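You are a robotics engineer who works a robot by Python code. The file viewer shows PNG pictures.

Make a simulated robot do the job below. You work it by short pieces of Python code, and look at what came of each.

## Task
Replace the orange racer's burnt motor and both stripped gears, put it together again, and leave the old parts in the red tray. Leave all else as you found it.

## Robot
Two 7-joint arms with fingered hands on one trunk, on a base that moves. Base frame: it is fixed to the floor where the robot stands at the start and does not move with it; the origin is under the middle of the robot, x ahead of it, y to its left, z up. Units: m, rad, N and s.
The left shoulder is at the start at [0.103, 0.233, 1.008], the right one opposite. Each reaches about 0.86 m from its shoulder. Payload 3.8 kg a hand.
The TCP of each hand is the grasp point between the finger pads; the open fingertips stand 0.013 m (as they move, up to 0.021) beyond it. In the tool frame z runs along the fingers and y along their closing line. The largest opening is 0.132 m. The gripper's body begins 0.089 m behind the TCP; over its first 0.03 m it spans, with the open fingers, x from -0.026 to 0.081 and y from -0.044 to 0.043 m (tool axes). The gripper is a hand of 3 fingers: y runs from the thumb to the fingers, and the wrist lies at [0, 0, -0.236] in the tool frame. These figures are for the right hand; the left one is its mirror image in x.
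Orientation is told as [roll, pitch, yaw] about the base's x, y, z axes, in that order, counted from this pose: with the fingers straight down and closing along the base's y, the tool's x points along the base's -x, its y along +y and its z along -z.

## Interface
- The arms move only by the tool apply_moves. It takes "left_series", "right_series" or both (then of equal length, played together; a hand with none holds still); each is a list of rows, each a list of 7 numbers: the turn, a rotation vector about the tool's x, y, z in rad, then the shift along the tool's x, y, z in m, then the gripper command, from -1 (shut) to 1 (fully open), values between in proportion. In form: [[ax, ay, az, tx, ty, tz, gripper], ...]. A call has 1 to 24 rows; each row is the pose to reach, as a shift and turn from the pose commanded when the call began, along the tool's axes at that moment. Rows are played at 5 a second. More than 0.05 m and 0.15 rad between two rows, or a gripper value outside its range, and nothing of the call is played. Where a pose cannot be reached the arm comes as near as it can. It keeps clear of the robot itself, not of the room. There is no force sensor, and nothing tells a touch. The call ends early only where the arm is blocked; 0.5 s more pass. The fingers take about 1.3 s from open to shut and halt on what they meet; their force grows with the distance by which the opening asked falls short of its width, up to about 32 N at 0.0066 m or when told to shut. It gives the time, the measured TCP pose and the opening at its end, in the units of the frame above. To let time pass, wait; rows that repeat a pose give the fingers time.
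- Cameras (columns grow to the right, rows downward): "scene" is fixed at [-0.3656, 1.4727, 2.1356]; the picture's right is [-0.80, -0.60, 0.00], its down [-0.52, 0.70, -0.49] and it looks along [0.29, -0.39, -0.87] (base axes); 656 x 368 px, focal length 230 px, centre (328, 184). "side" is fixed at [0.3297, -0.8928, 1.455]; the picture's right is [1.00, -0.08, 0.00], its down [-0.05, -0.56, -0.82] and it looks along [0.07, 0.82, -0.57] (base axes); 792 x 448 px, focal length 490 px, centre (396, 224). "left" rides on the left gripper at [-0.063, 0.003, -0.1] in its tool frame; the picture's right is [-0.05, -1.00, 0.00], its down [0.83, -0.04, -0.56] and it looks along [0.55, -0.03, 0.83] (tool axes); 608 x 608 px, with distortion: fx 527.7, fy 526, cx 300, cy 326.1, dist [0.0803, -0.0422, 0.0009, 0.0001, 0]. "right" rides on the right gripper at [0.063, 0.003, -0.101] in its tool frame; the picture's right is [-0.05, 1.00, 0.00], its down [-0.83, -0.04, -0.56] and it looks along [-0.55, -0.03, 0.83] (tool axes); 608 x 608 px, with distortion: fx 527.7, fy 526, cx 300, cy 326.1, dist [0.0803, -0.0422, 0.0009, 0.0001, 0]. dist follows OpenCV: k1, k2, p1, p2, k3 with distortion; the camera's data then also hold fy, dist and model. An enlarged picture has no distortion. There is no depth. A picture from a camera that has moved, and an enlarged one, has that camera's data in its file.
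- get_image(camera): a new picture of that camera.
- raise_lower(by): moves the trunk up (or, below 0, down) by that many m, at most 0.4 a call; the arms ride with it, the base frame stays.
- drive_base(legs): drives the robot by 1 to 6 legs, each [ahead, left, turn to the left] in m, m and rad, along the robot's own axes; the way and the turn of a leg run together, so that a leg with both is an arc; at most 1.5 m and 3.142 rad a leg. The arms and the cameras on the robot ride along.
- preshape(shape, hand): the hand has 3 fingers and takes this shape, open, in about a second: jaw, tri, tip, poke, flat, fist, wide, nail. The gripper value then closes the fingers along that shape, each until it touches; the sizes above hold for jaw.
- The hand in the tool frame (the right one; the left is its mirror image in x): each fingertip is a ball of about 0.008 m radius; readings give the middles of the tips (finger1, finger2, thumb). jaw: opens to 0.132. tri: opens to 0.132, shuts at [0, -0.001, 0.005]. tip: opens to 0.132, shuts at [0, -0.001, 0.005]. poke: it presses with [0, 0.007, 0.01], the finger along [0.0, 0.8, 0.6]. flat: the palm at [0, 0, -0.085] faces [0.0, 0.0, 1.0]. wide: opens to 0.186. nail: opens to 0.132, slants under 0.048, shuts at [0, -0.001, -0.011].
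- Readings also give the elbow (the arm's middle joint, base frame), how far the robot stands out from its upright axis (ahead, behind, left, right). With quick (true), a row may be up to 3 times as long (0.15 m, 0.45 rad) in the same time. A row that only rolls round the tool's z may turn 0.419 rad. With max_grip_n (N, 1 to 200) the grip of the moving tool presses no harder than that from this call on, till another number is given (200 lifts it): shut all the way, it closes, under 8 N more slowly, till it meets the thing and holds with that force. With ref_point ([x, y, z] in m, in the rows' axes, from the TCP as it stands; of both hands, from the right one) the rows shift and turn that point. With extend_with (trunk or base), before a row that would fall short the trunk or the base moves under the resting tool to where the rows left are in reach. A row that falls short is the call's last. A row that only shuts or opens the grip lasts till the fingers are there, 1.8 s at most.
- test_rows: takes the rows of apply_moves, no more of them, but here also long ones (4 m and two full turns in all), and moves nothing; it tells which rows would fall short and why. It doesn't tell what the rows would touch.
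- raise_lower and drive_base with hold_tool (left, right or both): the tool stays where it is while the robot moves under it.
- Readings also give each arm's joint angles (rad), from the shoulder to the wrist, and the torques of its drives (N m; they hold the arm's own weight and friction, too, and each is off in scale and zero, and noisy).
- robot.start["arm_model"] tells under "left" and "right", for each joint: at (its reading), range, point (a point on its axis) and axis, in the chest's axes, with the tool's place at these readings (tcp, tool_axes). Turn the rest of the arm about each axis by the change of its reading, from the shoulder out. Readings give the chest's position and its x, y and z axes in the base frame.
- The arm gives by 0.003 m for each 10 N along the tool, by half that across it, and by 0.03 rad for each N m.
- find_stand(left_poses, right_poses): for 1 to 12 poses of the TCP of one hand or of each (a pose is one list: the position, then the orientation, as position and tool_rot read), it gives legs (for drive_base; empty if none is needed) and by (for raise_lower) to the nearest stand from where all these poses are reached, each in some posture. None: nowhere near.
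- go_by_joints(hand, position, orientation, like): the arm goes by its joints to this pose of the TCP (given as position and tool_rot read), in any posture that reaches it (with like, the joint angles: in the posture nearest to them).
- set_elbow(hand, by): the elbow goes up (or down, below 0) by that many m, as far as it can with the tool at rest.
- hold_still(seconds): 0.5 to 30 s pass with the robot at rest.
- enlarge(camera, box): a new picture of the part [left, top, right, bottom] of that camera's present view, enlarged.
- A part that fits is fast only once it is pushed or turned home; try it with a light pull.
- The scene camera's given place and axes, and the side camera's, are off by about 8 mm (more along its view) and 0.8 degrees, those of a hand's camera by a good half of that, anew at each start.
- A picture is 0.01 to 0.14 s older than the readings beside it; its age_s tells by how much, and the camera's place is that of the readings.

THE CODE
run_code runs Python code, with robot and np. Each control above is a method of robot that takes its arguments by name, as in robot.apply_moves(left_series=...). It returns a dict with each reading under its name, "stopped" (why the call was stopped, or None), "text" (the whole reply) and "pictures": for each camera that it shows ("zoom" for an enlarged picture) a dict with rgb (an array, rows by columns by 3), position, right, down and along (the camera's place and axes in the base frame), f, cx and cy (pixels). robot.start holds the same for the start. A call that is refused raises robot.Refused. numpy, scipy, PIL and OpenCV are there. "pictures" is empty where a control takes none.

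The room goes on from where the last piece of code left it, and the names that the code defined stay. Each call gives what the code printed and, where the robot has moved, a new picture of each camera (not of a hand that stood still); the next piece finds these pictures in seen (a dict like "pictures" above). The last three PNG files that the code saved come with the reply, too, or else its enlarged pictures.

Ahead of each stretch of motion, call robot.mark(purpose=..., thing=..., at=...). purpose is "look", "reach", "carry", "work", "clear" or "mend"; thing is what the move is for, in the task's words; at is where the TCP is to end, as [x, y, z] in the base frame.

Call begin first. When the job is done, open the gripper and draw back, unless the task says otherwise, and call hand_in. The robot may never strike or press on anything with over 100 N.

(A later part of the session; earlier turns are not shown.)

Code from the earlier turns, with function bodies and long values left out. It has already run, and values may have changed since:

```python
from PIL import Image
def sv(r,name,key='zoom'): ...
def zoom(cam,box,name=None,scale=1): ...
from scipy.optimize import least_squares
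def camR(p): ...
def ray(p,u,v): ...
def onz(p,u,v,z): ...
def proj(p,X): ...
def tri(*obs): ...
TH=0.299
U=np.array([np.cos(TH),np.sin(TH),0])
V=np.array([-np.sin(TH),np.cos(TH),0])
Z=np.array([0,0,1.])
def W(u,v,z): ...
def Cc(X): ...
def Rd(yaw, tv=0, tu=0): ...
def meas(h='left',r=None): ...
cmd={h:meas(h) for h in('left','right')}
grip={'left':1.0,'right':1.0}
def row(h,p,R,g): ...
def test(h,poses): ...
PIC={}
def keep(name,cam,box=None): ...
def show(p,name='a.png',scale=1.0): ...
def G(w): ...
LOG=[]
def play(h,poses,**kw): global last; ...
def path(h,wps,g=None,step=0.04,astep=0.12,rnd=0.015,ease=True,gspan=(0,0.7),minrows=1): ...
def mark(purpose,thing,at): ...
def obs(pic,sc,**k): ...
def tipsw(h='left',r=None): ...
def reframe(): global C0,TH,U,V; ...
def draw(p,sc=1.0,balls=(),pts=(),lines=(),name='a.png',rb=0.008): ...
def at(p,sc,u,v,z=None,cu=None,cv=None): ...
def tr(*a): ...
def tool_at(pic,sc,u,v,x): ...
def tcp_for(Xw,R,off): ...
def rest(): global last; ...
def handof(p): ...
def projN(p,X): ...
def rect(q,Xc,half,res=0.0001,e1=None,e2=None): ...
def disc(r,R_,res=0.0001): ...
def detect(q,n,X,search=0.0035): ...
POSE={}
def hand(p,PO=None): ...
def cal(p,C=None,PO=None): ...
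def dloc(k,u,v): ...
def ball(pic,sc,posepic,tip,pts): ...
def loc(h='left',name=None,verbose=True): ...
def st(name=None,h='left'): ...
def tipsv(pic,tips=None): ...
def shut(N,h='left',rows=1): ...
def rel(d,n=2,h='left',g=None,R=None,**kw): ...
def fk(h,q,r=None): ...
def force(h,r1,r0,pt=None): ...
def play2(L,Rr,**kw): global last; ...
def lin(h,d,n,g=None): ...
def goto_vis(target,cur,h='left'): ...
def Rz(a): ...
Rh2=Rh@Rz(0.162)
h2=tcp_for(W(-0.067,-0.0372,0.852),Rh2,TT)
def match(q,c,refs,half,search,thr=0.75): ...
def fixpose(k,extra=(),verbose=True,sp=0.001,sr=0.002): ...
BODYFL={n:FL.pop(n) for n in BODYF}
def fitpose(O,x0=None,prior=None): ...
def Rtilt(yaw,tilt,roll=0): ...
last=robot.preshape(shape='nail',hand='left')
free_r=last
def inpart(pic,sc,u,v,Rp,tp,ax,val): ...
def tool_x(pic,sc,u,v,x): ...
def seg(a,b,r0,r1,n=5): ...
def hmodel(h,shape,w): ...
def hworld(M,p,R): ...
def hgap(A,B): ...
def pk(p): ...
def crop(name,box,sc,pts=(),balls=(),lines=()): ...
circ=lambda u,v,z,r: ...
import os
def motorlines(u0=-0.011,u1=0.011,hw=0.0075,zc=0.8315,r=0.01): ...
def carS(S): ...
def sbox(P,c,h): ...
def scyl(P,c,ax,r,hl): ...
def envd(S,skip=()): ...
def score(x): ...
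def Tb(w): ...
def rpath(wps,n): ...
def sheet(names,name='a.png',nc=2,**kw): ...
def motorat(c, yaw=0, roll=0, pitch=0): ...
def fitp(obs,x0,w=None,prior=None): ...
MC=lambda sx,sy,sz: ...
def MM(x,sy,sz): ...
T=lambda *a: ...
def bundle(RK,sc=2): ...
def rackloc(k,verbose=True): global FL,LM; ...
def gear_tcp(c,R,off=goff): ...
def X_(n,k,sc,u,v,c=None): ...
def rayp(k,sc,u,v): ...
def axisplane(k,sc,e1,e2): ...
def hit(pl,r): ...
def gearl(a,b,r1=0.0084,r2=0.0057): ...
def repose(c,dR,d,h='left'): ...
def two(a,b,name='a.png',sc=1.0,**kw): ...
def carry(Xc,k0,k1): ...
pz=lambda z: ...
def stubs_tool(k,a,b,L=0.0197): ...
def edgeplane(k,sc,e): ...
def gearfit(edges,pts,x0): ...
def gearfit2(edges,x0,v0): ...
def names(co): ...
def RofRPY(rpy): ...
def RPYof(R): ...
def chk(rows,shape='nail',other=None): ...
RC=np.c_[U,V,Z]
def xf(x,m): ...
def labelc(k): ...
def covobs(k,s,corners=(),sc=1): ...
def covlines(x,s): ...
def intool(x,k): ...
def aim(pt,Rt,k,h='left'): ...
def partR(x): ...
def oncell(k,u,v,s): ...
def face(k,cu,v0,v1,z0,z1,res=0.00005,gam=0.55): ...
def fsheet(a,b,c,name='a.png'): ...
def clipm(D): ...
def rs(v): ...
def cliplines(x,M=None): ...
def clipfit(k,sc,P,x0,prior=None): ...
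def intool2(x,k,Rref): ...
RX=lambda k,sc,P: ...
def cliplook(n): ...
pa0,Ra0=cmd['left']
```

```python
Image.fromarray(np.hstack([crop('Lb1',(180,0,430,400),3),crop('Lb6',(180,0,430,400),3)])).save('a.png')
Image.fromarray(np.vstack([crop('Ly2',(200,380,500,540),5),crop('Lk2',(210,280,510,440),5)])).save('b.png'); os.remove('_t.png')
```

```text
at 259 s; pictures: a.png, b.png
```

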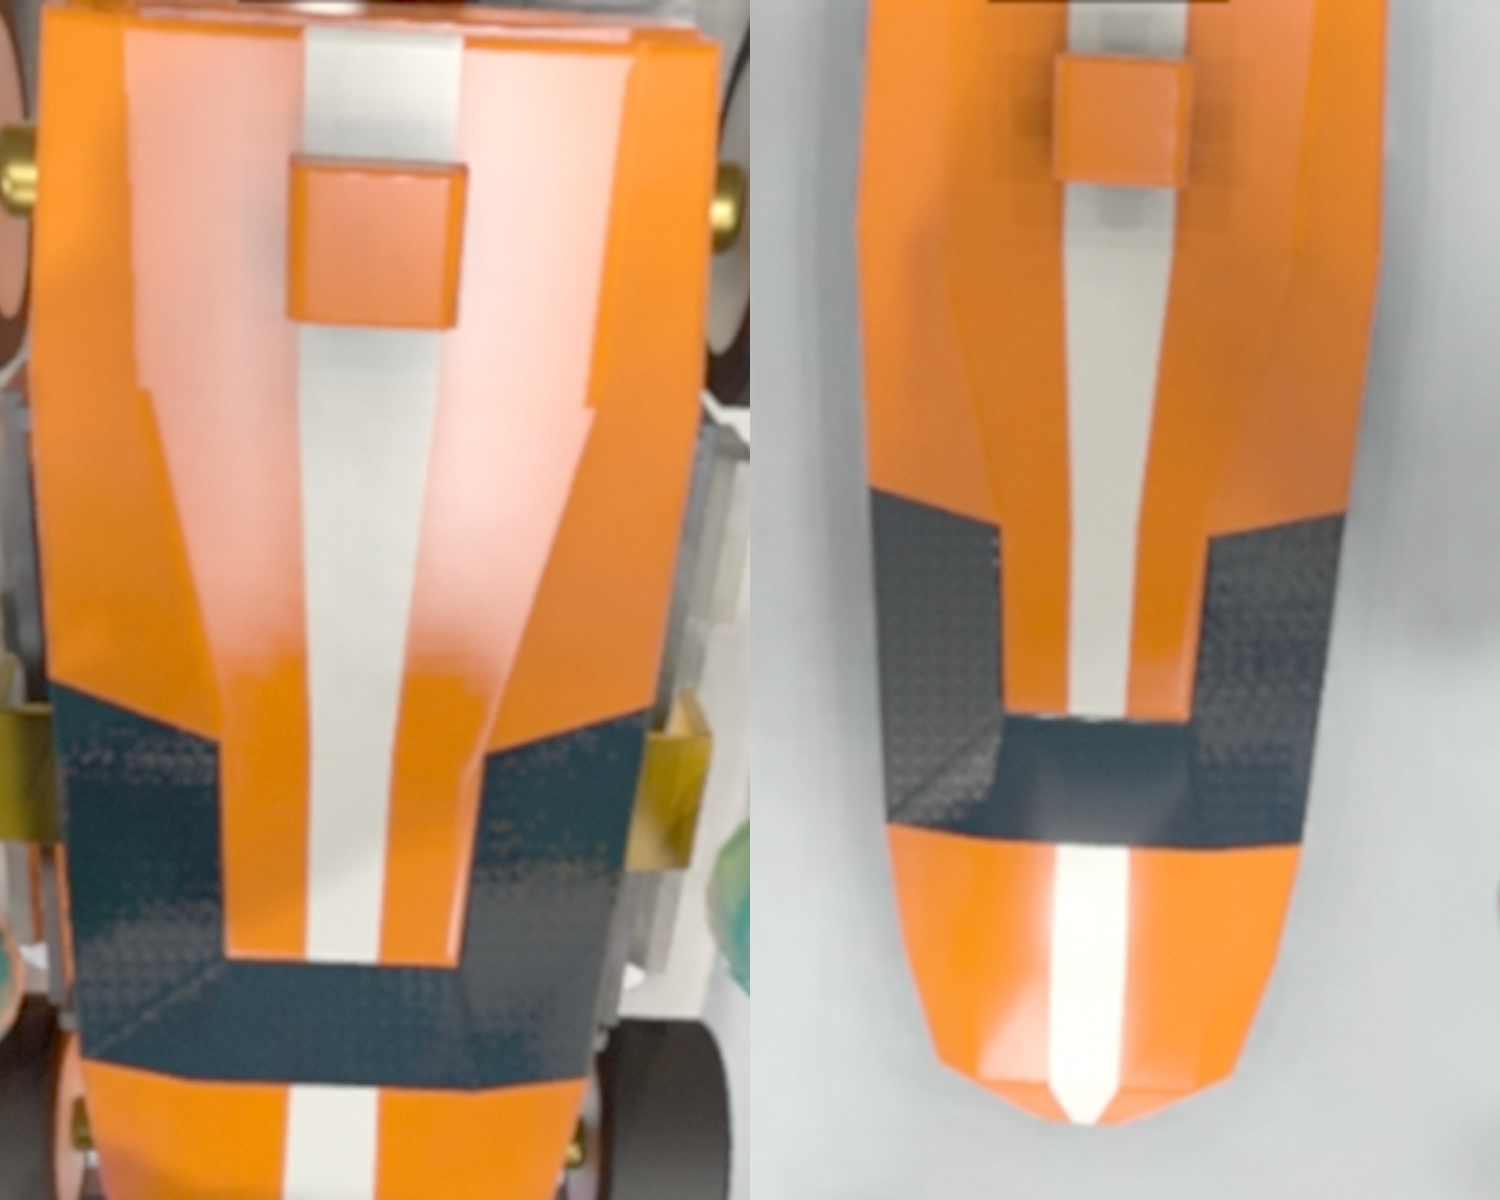

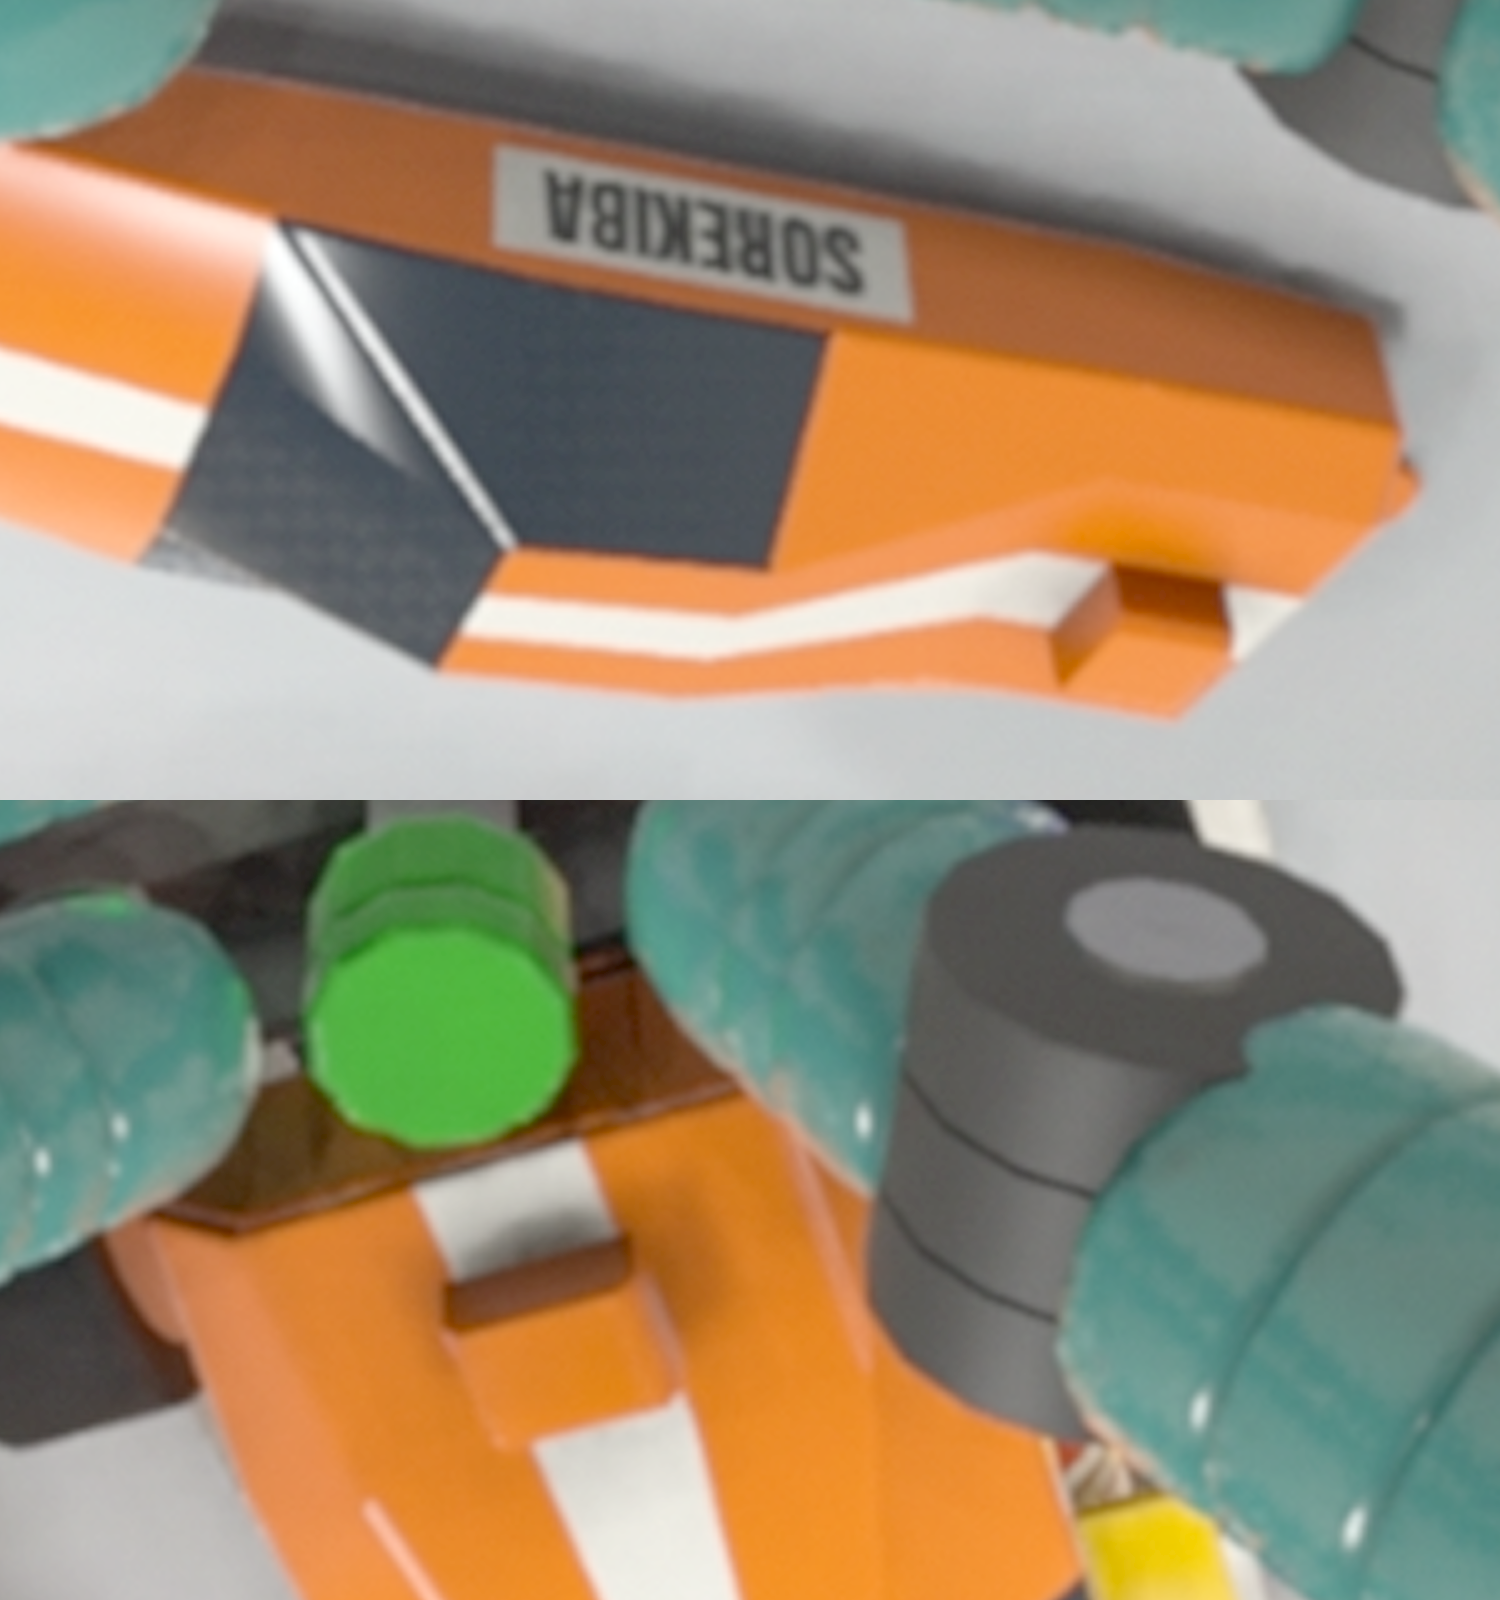

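```python
def off(P,sc,o,dx=0,dy=0): return {n:((u-dx+.5)/sc-.5+o[0],(v-dy+.5)/sc-.5+o[1]) for n,(u,v) in P.items()}
BO={'Lb1':off(dict(ckP=(225,958),ckM=(457,967),ck2P=(218,742),ck2M=(486,756),stP=(290,1084),stM=(378,1088),ck3P=(49,680),ck3M=(653,708),ck4P=(81,1055),ck4M=(587,1079),pgRP=(290,160),pgRM=(467,168),pgFP=(288,319),pgFM=(457,329),tsP=(305,27),tsM=(463,34)),3,(180,0)),
'Lb6':off(dict(ckP=(255,712),ckM=(439,720),ck2P=(251,525),ck2M=(459,537),stP=(307,843),stM=(379,846),ck3P=(119,486),ck3M=(595,512),ck4P=(138,822),ck4M=(552,843),pgRP=(306,54),pgRM=(442,60),pgFP=(305,179),pgFM=(436,187)),3,(180,0)),
'Ly2':off(dict(ckP=(518,547),ckM=(438,670),ck2P=(769,571),stP=(208,410),stM=(185,470),ck3P=(832,334),ck4P=(277,217),pgFP=(1120,612),pgRP=(1232,632),pgRM=(1180,720),pgFM=(1062,690),tsP=(1303,598)),5,(200,380)),
'Lk2':off(dict(tsP=(414,388),tsM=(583,339),pgRP=(445,532),pgRM=(635,478),pgFP=(497,652),pgFM=(685,598)),5,(210,280))}
B0=dict(ck=(-0.002,0.008,0.8594),ck2=(0.0139,0.00865,0.8583),st=(-0.0199,0.0035,0.851),ck3=(0.014,0.021,0.848),ck4=(-0.02,0.02,0.846),pgR=(0.047,0.005,0.856),pgF=(0.039,0.005,0.856),ts=(0.0533,0.005,0.851))
ZB=0.85
def bodym(v):
    M={}
    for i,n in enumerate(B0):
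        a=v[3*i:3*i+3]; M[n+'P']=(a[0],a[1],a[2]-ZB); M[n+'M']=(a[0],-a[1],a[2]-ZB)
    return M
X0={'Lb1':(0,0,ZB,0,0,0),'Lk2':(0,0,ZB,0,0,0),'Lb6':(0.172,0.125,0.80,0,0.075,0),'Ly2':(0.172,0.125,0.80,0,0.075,0)}
v0=np.r_[np.ravel(list(B0.values())),np.ravel(list(X0.values()))]
def rs(v):
    M=bodym(v); r=[]
    for i,k in enumerate(X0):
        x=v[24+6*i:30+6*i]
        for n,uv in BO[k].items(): r+=list((proj(cal(k),xf(x,M[n]))-np.array(uv))/0.4)
    return np.r_[r,(v[:9]-v0[:9])/0.00015,(v[24:27]-v0[24:27])/0.001,v[27:30]/0.005,(v[30:33]-v0[30:33])/0.0002,v[33:36]/0.002]
s=least_squares(rs,v0,x_scale=0.001,loss='soft_l1'); print(s.x[:24].reshape(-1,3).round(4)); print(s.x[24:].reshape(-1,6).round(4)); print(np.sort(np.abs(rs(s.x)))[-6:].round(1))
BM=bodym(s.x); xb=s.x[36:42]; xb2=s.x[42:48]
for uv in [(1372,315),(1400,430),(500,118),(900,205)]:
    o,d=ray(cal('Ly2'),uv[0]/5+200,uv[1]/5+380); Rm=partR(xb2); o=Rm.T@(o-W(*xb2[:3])); d=Rm.T@d
    print((o+d*(0.0212-o[1])/d[1]+[0,0,ZB]).round(4))
```

```text
[[-0.0021  0.0081  0.8595]
 [ 0.014   0.0087  0.8585]
 [-0.0199  0.0036  0.8508]
 [ 0.014   0.0209  0.8499]
 [-0.0198  0.0208  0.8486]
 [ 0.0472  0.0048  0.8552]
 [ 0.0392  0.0049  0.8554]
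 [ 0.053   0.0043  0.8512]]
[[ 0.0001 -0.      0.85   -0.0048 -0.0027  0.0012]
 [-0.0001 -0.0003  0.8501  0.0004 -0.0003 -0.0005]
 [ 0.1721  0.125   0.7957 -0.0301  0.0758  0.0059]
 [ 0.1744  0.1264  0.7956 -0.0533  0.0713  0.0146]]
[2.6 3.2 3.6 4.1 4.3 6.9]
[0.0516 0.0212 0.8411]
[0.0513 0.0212 0.8495]
[-0.0065  0.0212  0.8389]
[0.0196 0.0212 0.8397]
at 259 s; pictures: none, as the robot has not moved
```

```python
w=0.056; pr0,Rr0=cmd['right']; t0=Cc(pr0+Rr0@Tb(w)); t2=Cc(h2+Rh2@Tb(w)); print(t0,t2)
for t in ([0.012,0.036,0.0045],[-0.012,0.036,0.0045]): print(Cc(h2+Rh2@np.array(t)))
wpsR=[(t0,Rr0,w),(t0+[0,0,0.024],Rr0,w),(t2+[-0.002,0,0.010],Rh2,w),(t2+[0,0,-0.0125],Rh2,w)]
RR=rpath(wpsR,14)
pa0,Ra0=cmd['left']; pr_=pa0-0.0015*Z
xg=np.r_[(xb[:3]+xb2[:3])/2,-0.04,0.074,0.01]
OB=np.array([0.012,0,-0.0036])   # ball line in the body's frame
gc=xf(xg,OB); print(Cc(gc))
Rg=Rd(TH+0.01); hv=gc+0.0045*Z+0.040*Z
cmd_save=cmd['left']; g_save=grip['left']; cmd['left']=(pr_,Ra0); grip['left']=G(0.021)
LL=path('left',[(pr_+0.022*Z,None),(W(0.03,0.03,0.878),Rd(TH+0.15,0.12)),(W(0.165,0.115,0.862),Rg),(hv,Rg)],g=1.0,step=0.024,rnd=0.014,gspan=(0.35,0.95))
cmd['left']=cmd_save; grip['left']=g_save
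print(len(LL),len(RR)); n=max(len(LL),len(RR))
for i in range(n):
    pl,Rl,gl_=LL[min(i,len(LL)-1)]; pq_,Rq_,gq=RR[min(i,len(RR)-1)]
    wl=(gl_+1)*0.066; SLh=hworld(hmodel('left','nail' if wl<0.04 else 'jaw',wl),pl,Rl); SR=hworld(hmodel('right','jaw',w),pq_,Rq_)
    print(Cc(pl).round(3),round(wl,3),sorted([(round(float(v.min()),3),k) for k,v in envd(SLh).items()])[:1],Cc(pq_+Rq_@Tb(w)).round(4),hgap(SLh,SR)[0],sorted([(round(float(v.min()),4),k) for k,v in envd(SR).items()])[:2])
print(test('right',[(p,R) for p,R,g in RR])); print(test('left',[(p,R) for p,R,g in LL]))
```

```text
[-0.0657  0.0015  0.8327] [-0.0667 -0.0372  0.8517]
[-0.0666  0.0372  0.8515]
[-0.0484  0.0333  0.8667]
[0.1849 0.1257 0.7912]
15 14
[-0.007 -0.     0.845] 0.021 [(0.009, 'motor')] [-0.0657  0.0015  0.8345] 0.0383 [(-0.0043, 'socket'), (0.0003, 'bump-1')]
[-0.006  0.     0.855] 0.021 [(0.018, 'motor')] [-0.0657  0.0015  0.8396] 0.0411 [(-0.0002, 'socket'), (0.0036, 'wall-1')]
[0.    0.006 0.866] 0.021 [(0.027, 'motor')] [-0.0657  0.0015  0.8467] 0.0438 [(0.0065, 'socket'), (0.0079, 'wall-1')]
[0.017 0.019 0.873] 0.021 [(0.035, 'motor')] [-0.0657  0.0015  0.854 ] 0.0499 [(0.0137, 'socket'), (0.014, 'wall-1')]
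[0.034 0.032 0.877] 0.021 [(0.038, 'post')] [-0.066  -0.0028  0.8573] 0.0621 [(0.017, 'socket'), (0.0171, 'wall-1')]
[0.053 0.045 0.875] 0.03 [(0.033, 'post')] [-0.0666 -0.01    0.8582] 0.0803 [(0.016, 'roller-11'), (0.0181, 'wall-1')]
[0.072 0.057 0.873] 0.043 [(0.027, 'post')] [-0.0672 -0.0173  0.8591] 0.0991 [(0.0148, 'roller-11'), (0.0192, 'wall-1')]
[0.091 0.069 0.871] 0.055 [(0.03, 'roller11')] [-0.0677 -0.0243  0.86  ] 0.1248 [(0.0159, 'roller-11'), (0.0191, 'wheel-1-1')]
[0.111 0.081 0.868] 0.067 [(0.041, 'roller11')] [-0.0683 -0.0315  0.861 ] 0.1484 [(0.0185, 'roller-11'), (0.0199, 'roller-1-1')]
[0.13  0.093 0.866] 0.08 [(0.055, 'bump1')] [-0.0686 -0.0369  0.8601] 0.1632 [(0.0189, 'roller-11'), (0.019, 'roller-1-1')]
[0.149 0.105 0.864] 0.092 [(0.064, 'table')] [-0.068  -0.0372  0.8531] 0.1819 [(0.0119, 'roller-11'), (0.012, 'roller-1-1')]
[0.166 0.116 0.858] 0.104 [(0.058, 'table')] [-0.0674 -0.0372  0.846 ] 0.1978 [(0.0048, 'roller-11'), (0.005, 'roller-1-1')]
[0.177 0.121 0.846] 0.117 [(0.047, 'table')] [-0.0669 -0.0372  0.8409] 0.2053 [(-0.0003, 'roller-11'), (-0.0002, 'roller-1-1')]
[0.183 0.125 0.838] 0.129 [(0.039, 'table')] [-0.0667 -0.0372  0.8392] 0.209 [(-0.002, 'roller-11'), (-0.0019, 'roller-1-1')]
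[0.185 0.126 0.836] 0.132 [(0.036, 'table')] [-0.0667 -0.0372  0.8392] 0.2101 [(-0.002, 'roller-11'), (-0.0019, 'roller-1-1')]
every row is in reach
right fingertips at the last pose, as now bent (base frame): [[0.453, 0.015, 0.839], [0.471, 0.017, 0.855], [0.474, -0.056, 0.84]]
every row is in reach
left fingertips at the last pose, as now bent (base frame): [[0.674, 0.19, 0.845], [0.652, 0.179, 0.847], [0.672, 0.157, 0.846]]
at 259 s; pictures: scene, side
```

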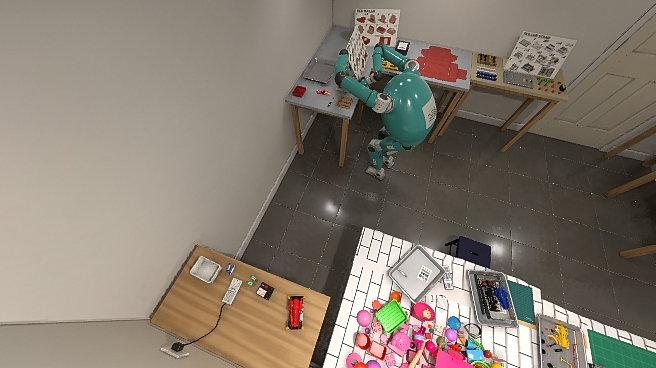

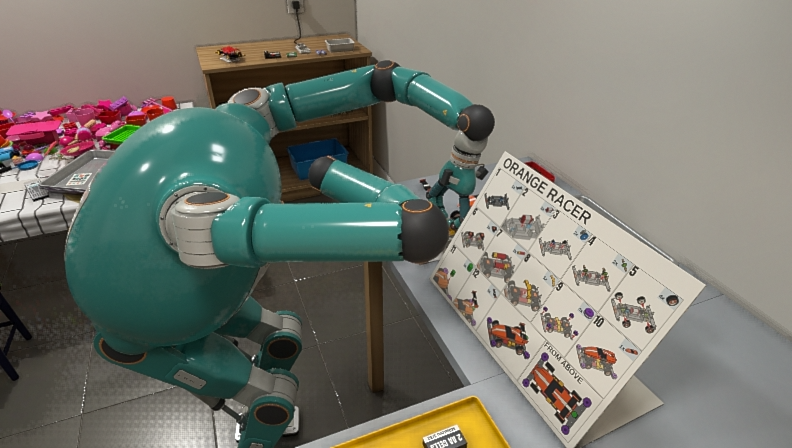

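```python
mark('clear','yellow clip',pr_)
play('left',[(pr_,Ra0,grip['left']),(pr_,Ra0,G(0.021))]); print(last['left_grip_width'])
keep('Ry8','right',[140,280,280,420]); show(PIC['Ry8'],'b.png')
if last['left_grip_width']>0.0185:
    mark('reach','body',hv); play2(LL,RR)
    last=robot.preshape(shape='tip',hand='left'); grip['left']=1.0
    p,R=st('Lz1'); keep('Rz1','right'); print(force('right',last,free_r),Cc(meas('right')[0]))
    keep('Lz1a','left',[130,0,480,350]); keep('Lz1k','left')
    two('Lz1a','Rz1')
```

```text
0.0201
 marks ['rP', 'hrP2'] res [0.  0.6 0.7] corr [ 0.0001 -0.0011  0.0003 -0.001   0.0001  0.0005]
t 265.2 vis [0.1836 0.126  0.8358] read [0.1843 0.1255 0.8354] cmd [0.1849 0.1257 0.8357] rpy [ 0.0016 -0.0009  0.3144] w 0.1316
 tips tool [[-0.0117, 0.0738, 0.0047], [0.012, 0.0735, 0.0045], [-0.0002, -0.0745, 0.0048]] car [[0.1943, 0.1999, 0.8312], [0.1706, 0.1993, 0.8314], [0.1848, 0.0515, 0.8308]]
 tau [18.46, 4.77, 5.02, -1.21, -0.06, 0.07, -0.06] q [2.224, 0.864, -1.506, 1.007, -1.351, 1.576, -0.634]
[-0.7 -0.6 -5.9] [-0.0653  0.0008  0.8507]
at 265 s; pictures: scene, right, left, side, b.png, a.png
```

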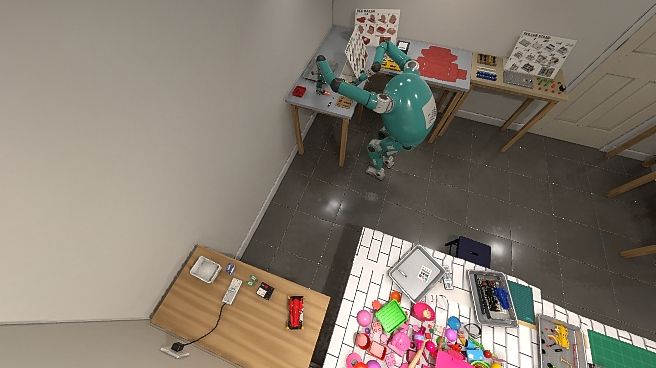

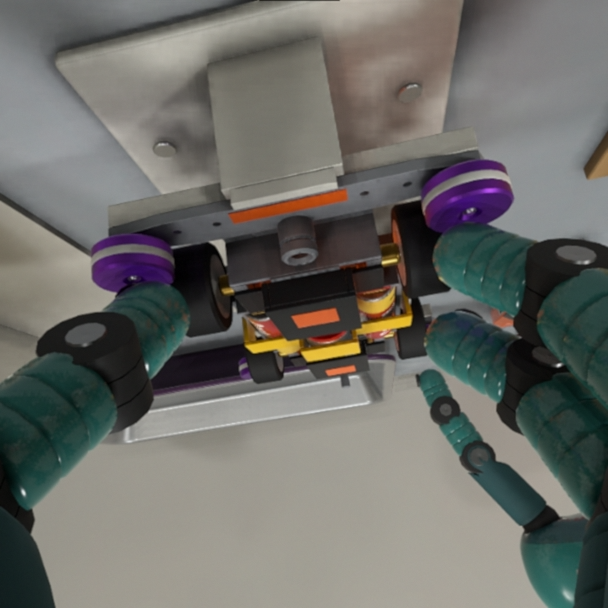

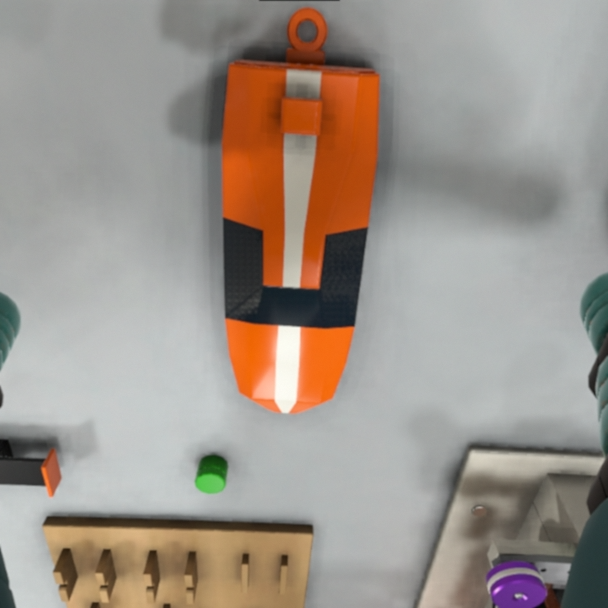

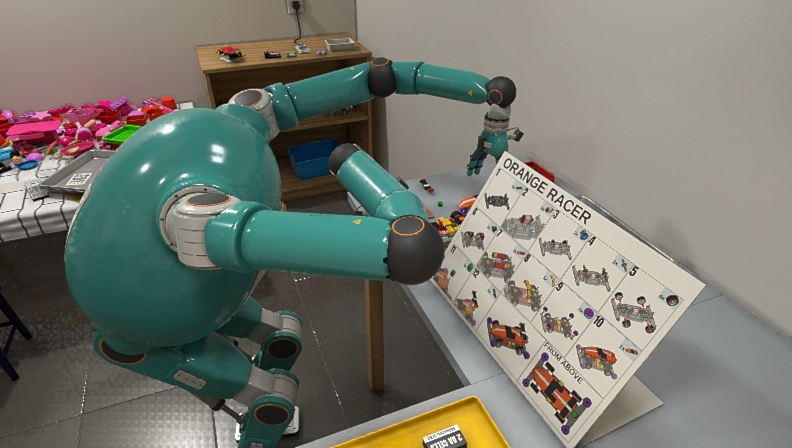

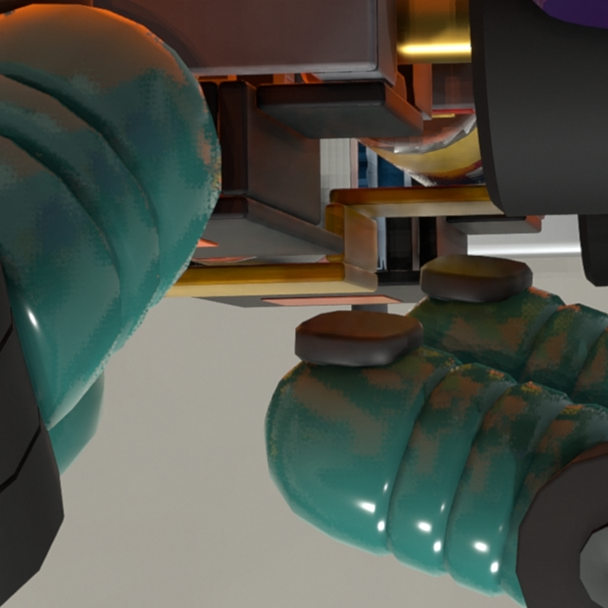

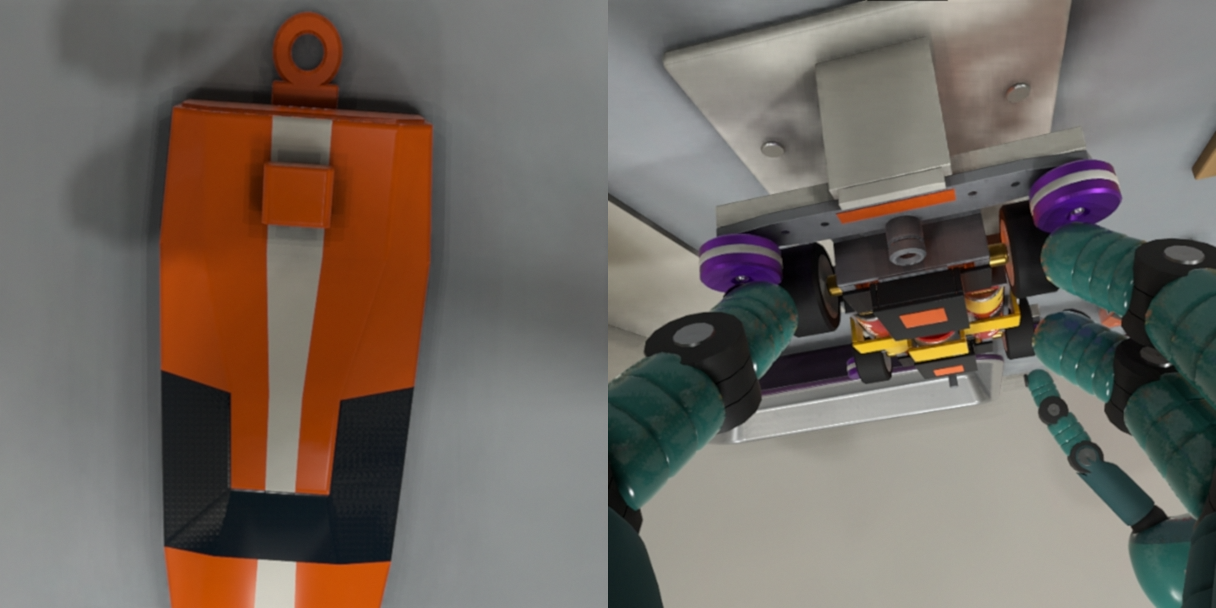

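```python
def bodyfit(k,sc,P,x0,prior=None): return fitp([(k,sc,*uv,BM[n]) for n,uv in P.items()],x0,prior=prior)
Pz=dict(ckP=(230,489),ckM=(330,495),ck2P=(230,393),ck2M=(341,400),stP=(258,560),stM=(296,562),ck3P=(162,371),ck3M=(415,387),ck4P=(165,547),ck4M=(390,561),pgRP=(264,165),pgRM=(334,168),pgFP=(263,224),pgFM=(331,228),tsP=(272,118),tsM=(332,121))
xg,e=bodyfit('Lz1a',1,Pz,xb); print(xg.round(4),e)
o,d=ray(cal('Lz1a'),308,49); Rm=partR(xg); o=Rm.T@(o-W(*xg[:3])); d=Rm.T@d
for z in (-0.012,-0.009,-0.006): print((o+d*(z-o[2])/d[2]+[0,0,ZB]).round(4))
keep('Lz1k','left',[160,425,262,527]); keep('Lz1w','left',[0,400,130,530]); keep('Rz1a','right',[200,180,420,400])
sheet(['Lz1k','Lz1w','Rz1a','Rb5z'])
```

```text
[ 0.1712  0.1258  0.7955 -0.028   0.0828  0.005 ] [0.18 0.07 0.13 0.07 0.1  0.13 0.14 0.21 0.04 0.05 0.24 0.14 0.11 0.25 0.14 0.05]
[ 0.0618 -0.0001  0.838 ]
[ 0.0618 -0.0001  0.841 ]
[ 0.0618 -0.0001  0.844 ]
at 265 s; pictures: a.png
```

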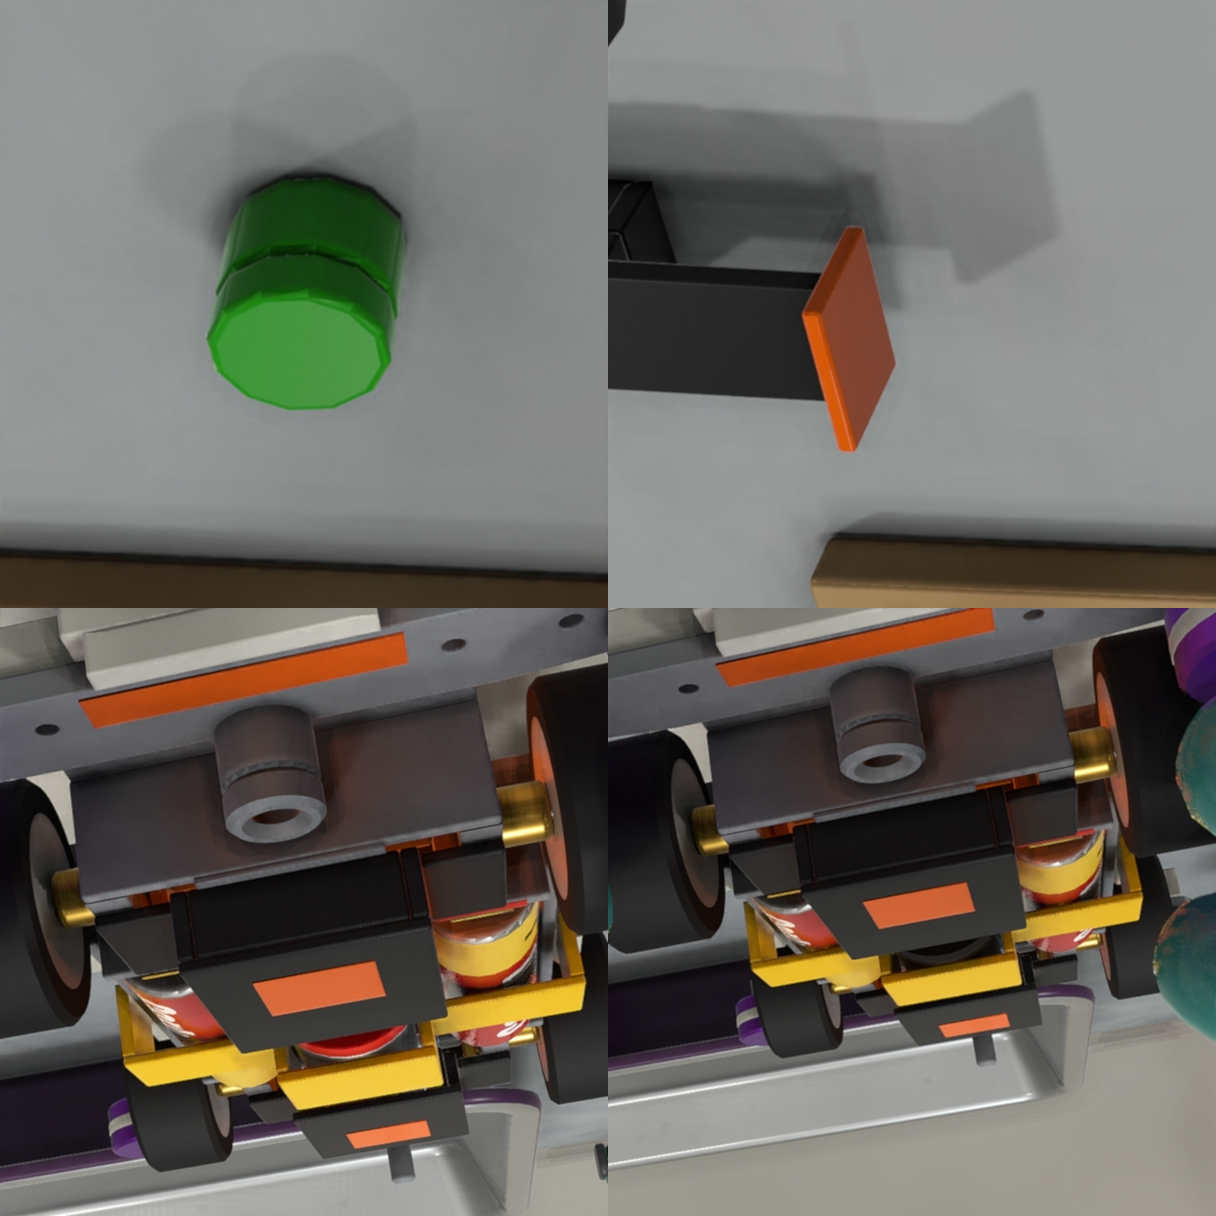

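```python
gc=xf(xg,(0.012,0,-0.0037)); Rg=Rd(TH+0.005,0.0,-0.012); pt=gc-Rg@np.array([0,-0.0005,0.0045])
pc,Rc=aim(pt,Rg,'Lz1'); print(Cc(pt),Cc(pc))
mark('reach','body',pc)
rows=path('left',[(pc+0.015*Z,Rc),(pc,Rc)],g=G(0.054),step=0.009,rnd=0.004,gspan=(0,0.75)); print(len(rows))
play('left',rows)
p,R=st('Lz2'); keep('Lz2a','left',[130,0,480,350]); show(PIC['Lz2a'],'a.png',1.5)
```

```text
[0.1828 0.1263 0.7953] [0.1842 0.126  0.7952]
6
 no landmarks
t 266.9 vis [0.1829 0.1259 0.7958] read [0.1834 0.1251 0.7954] cmd [0.1842 0.126  0.7952] rpy [-0.0113  0.0031  0.2971] w 0.0585
 tips tool [[-0.0117, 0.0345, 0.0048], [0.0123, 0.036, 0.0062], [0.0004, -0.0404, 0.0047]] car [[0.1947, 0.1603, 0.7906], [0.1707, 0.1618, 0.7893], [0.1823, 0.0854, 0.7916]]
 tau [18.41, 5.83, 5.25, -0.96, -0.04, -0.01, 0.04] q [2.155, 0.867, -1.508, 1.042, -1.37, 1.503, -0.637]
at 267 s; pictures: scene, left, side, a.png
```

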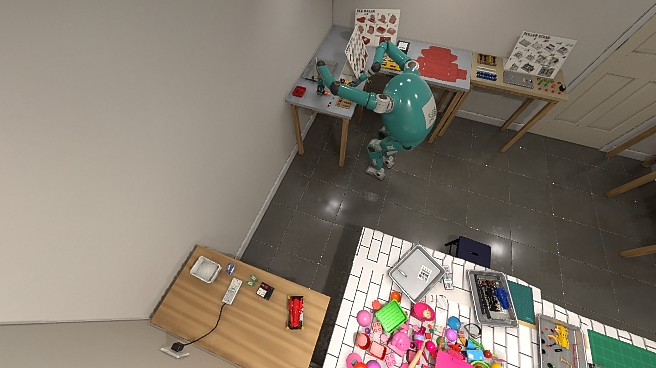

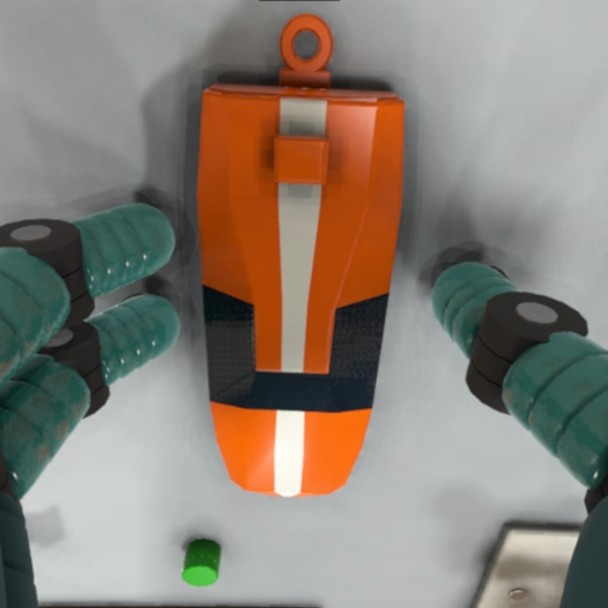

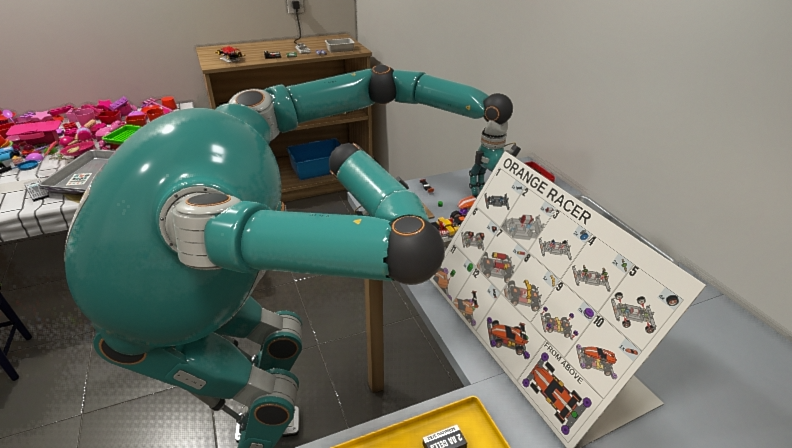

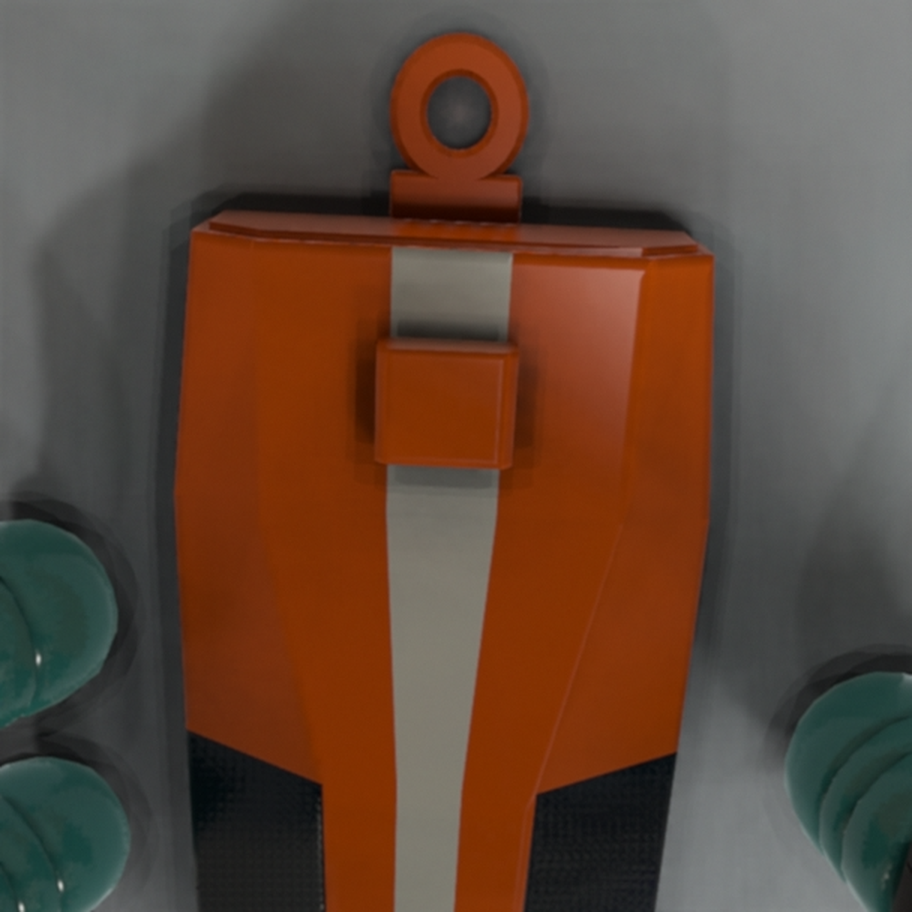

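```python
Pz=dict(ck2P=(322,783),ck2M=(537,794),ck3P=(186,729),ck3M=(678,752),pgRP=(378,347),pgRM=(517,352),pgFP=(376,463),pgFM=(512,469),tsP=(392,248),tsM=(512,253))
O=[('Lz2a',1.5,*uv,BM[n]) for n,uv in Pz.items()]+[('Lz2',1,*uv,BM[n]) for n,uv in dict(stP=(276.5,410),stM=(304,411),ck4P=(210,401.5),ck4M=(372,408),ckP=(255,371),ckM=(329,374)).items()]
x,e=fitp(O,xg); print(x.round(4),e)
p,R=hand('Lz2')
for t in last['left_fingertips']: print((partR(x).T@(p+R@np.array(t)-W(*x[:3]))+[0,0,ZB]).round(4))
print(force('left',last,LOG[-2]))
r=robot.get_image(camera='left'); print({k:v for k,v in r.items() if k in('t','left_fingertips','left_grip_width')})
```

```text
[ 0.172   0.1253  0.7962 -0.031   0.0785  0.0054] [0.19 0.12 0.29 0.18 0.14 0.04 0.17 0.19 0.04 0.09 0.03 0.15 0.1  0.11 0.15 0.16]
[0.0232 0.0349 0.8473]
[-0.0006  0.0367  0.8441]
[ 0.0105 -0.0398  0.845 ]
[-0.2  0.1  1.3]
{}
at 267 s; pictures: none, as the robot has not moved
```

```python
pc,Rc=cmd['left']
play('left',[(pc,Rc,G(0.030))],max_grip_n=20)
print(last['left_grip_width'],last['left_fingertips'])
p,R=st('Lz3'); keep('Lz3a','left',[130,0,480,350])
two('Lz3','Lz3a')
```

```text
0.0379 [[-0.0118, 0.0249, 0.0049], [0.0113, 0.0246, 0.0046], [-0.0002, -0.0282, 0.0041]]
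 no landmarks
t 268.2 vis [0.1829 0.126  0.796 ] read [0.1834 0.1252 0.7957] cmd [0.1842 0.126  0.7952] rpy [-0.0115  0.0031  0.2975] w 0.0379
 tips tool [[-0.0118, 0.0249, 0.0049], [0.0113, 0.0246, 0.0046], [-0.0002, -0.0282, 0.0041]] car [[0.1948, 0.1508, 0.7908], [0.1717, 0.1506, 0.7912], [0.183, 0.0978, 0.7923]]
 tau [18.08, 5.11, 5.0, -0.97, -0.1, -0.02, -0.09] q [2.155, 0.869, -1.508, 1.042, -1.37, 1.503, -0.637]
at 268 s; pictures: scene, left, side, a.png
```

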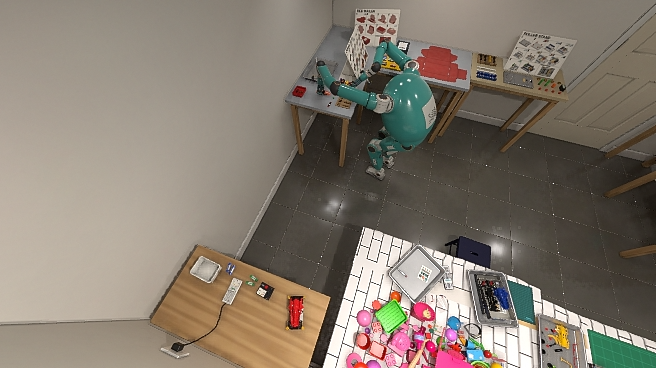

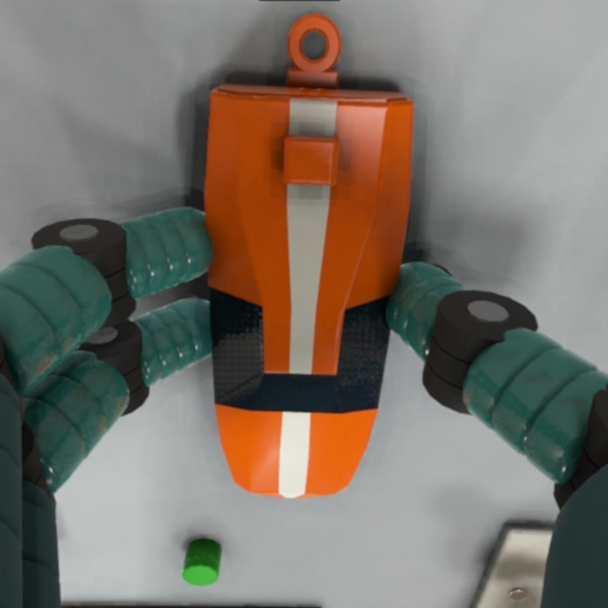

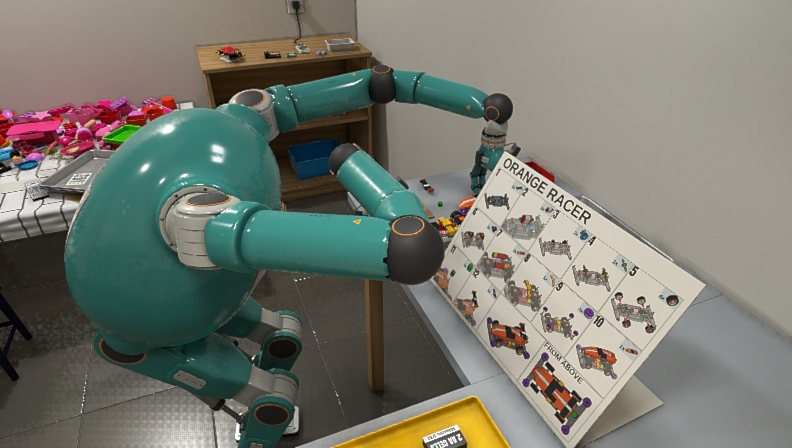

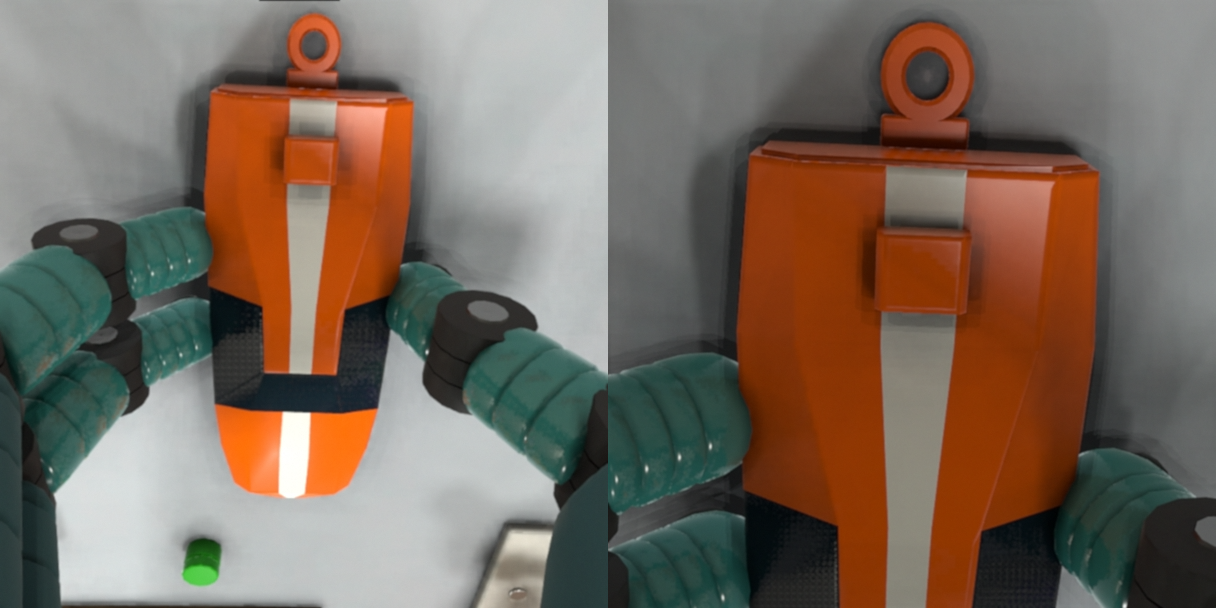

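```python
PA=dict(ck2P=(229,525),ck2M=(372,532),ck3P=(135,490),ck3M=(468,504),pgRP=(270,232),pgRM=(362,236),pgFP=(268,311),pgFM=(358,314),tsP=(278,167),tsM=(359,170))
PF=dict(stP=(283,411),stM=(310,412),ck4P=(215,403),ck4M=(377,408),ckP=(264,372),ckM=(337,375))
x,e=fitp([('Lz3a',1,*uv,BM[n]) for n,uv in PA.items()]+[('Lz3',1,*uv,BM[n]) for n,uv in PF.items()],xg); print(x.round(4),e)
p,R=hand('Lz3'); ob=R.T@(W(*x[:3])-p); Rs_=RC@partR(x).T@R
hv=W(-0.0005,0,ZB+0.0145)-Rs_@ob-0.0006*U-0.0008*V; print(Cc(hv),RPYof(Rs_))
pc,Rc=cmd['left']
rows=path('left',[(pc+0.035*Z,None),(W(0.165,0.11,0.875),Rs_),(hv+0.035*U+0.006*V+0.026*Z,Rs_),(hv+0.016*Z,Rs_),(hv,Rs_)],step=0.028,rnd=0.014)
B2=hworld(hmodel('right','jaw',0.056),*meas('right'))
chk(rows,'jaw',B2)
for p_,R_,g in rows: print(Cc(p_+R_@(ob+Rs_.T@RC@np.array([-0.059,0,0.8287-ZB]))).round(3),end=' ')
mark('carry','body',hv); play('left',rows)
p,R=st('Lz4'); keep('Lz4a','left',[130,0,480,350]); keep('Lz4r','left',[250,0,380,130]); keep('Rz4','right'); keep('Rz4a','right',[220,200,400,380]); free_l=dict(last)
sheet(['Lz4','Lz4a','Lz4r','Rz4a'])
```

```text
[ 0.1722  0.1239  0.7969 -0.0127  0.0715  0.0018] [0.19 0.25 0.17 0.44 0.03 0.11 0.2  0.09 0.06 0.09 0.11 0.18 0.13 0.12 0.18 0.13]
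[0.0097 0.0013 0.8644] [ 0.0016 -0.0684  0.2948]
[0.184 0.126 0.8  ] 0.0 0.004 0.1993 [(-0.0002, 'table'), (0.0979, 'bump1')]
[0.184 0.126 0.813] 0.0 0.013 0.2021 [(0.0131, 'table'), (0.1004, 'bump1')]
[0.182 0.124 0.834] 0.01 0.022 0.2047 [(0.0344, 'table'), (0.1023, 'bump1')]
[0.172 0.116 0.858] 0.04 0.027 0.1987 [(0.0581, 'table'), (0.0976, 'bump1')]
[0.159 0.105 0.875] 0.03 0.025 0.1892 [(0.075, 'table'), (0.0897, 'bump1')]
[0.138 0.087 0.878] 0.0 0.027 0.1708 [(0.0699, 'bump1'), (0.0703, 'roller11')]
[0.118 0.07  0.881] 0.0 0.027 0.1503 [(0.053, 'roller11'), (0.0551, 'bump1')]
[0.097 0.052 0.884] 0.0 0.027 0.1256 [(0.0438, 'roller11'), (0.0459, 'post')]
[0.076 0.034 0.886] 0.0 0.027 0.102 [(0.0304, 'post'), (0.0403, 'wheel11')]
[0.056 0.017 0.889] 0.0 0.027 0.0804 [(0.0298, 'post'), (0.0339, 'wheel11')]
[0.032 0.005 0.887] 0.0 0.026 0.0578 [(0.0333, 'wheel11'), (0.0338, 'wheel1-1')]
[0.014 0.002 0.879] 0.0 0.02 0.0383 [(0.0276, 'motor'), (0.0278, 'wheel11')]
[0.01  0.001 0.869] 0.0 0.011 0.0315 [(0.0189, 'motor'), (0.0197, 'cell1')]
[0.01  0.001 0.864] 0.0 0.004 0.0303 [(0.0153, 'motor'), (0.0154, 'cell1')]
[0.113 0.123 0.783] [0.113 0.123 0.797] [0.111 0.121 0.817] [0.102 0.114 0.839] [0.089 0.102 0.854] [0.068 0.085 0.857] [0.048 0.067 0.86 ] [0.027 0.05  0.863] [0.006 0.032 0.865] [-0.014  0.015  0.868] [-0.037  0.003  0.866] [-0.056 -0.     0.858] [-0.06  -0.001  0.848] [-0.06  -0.001  0.843]  marks ['rM', 'hfP2'] res [0.3 0.4 0.4] corr [-0.0009  0.0002 -0.0017 -0.0007  0.0004 -0.0005]
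t 271.5 vis [0.0091 0.0015 0.865 ] read [0.0091 0.     0.866 ] cmd [0.0097 0.0013 0.8644] rpy [ 0.0042 -0.0672  0.2993] w 0.0375
 tips tool [[-0.0118, 0.0249, 0.0049], [0.0113, 0.0246, 0.0046], [-0.0002, -0.0282, 0.0041]] car [[0.0213, 0.0264, 0.861], [-0.0018, 0.0261, 0.8598], [0.0096, -0.0267, 0.8608]]
 tau [16.1, 4.56, 5.84, -1.63, -0.17, -0.04, -0.04] q [2.377, 0.738, -1.499, 1.524, -1.332, 1.522, 0.01]
at 271 s; pictures: scene, left, side, a.png
```

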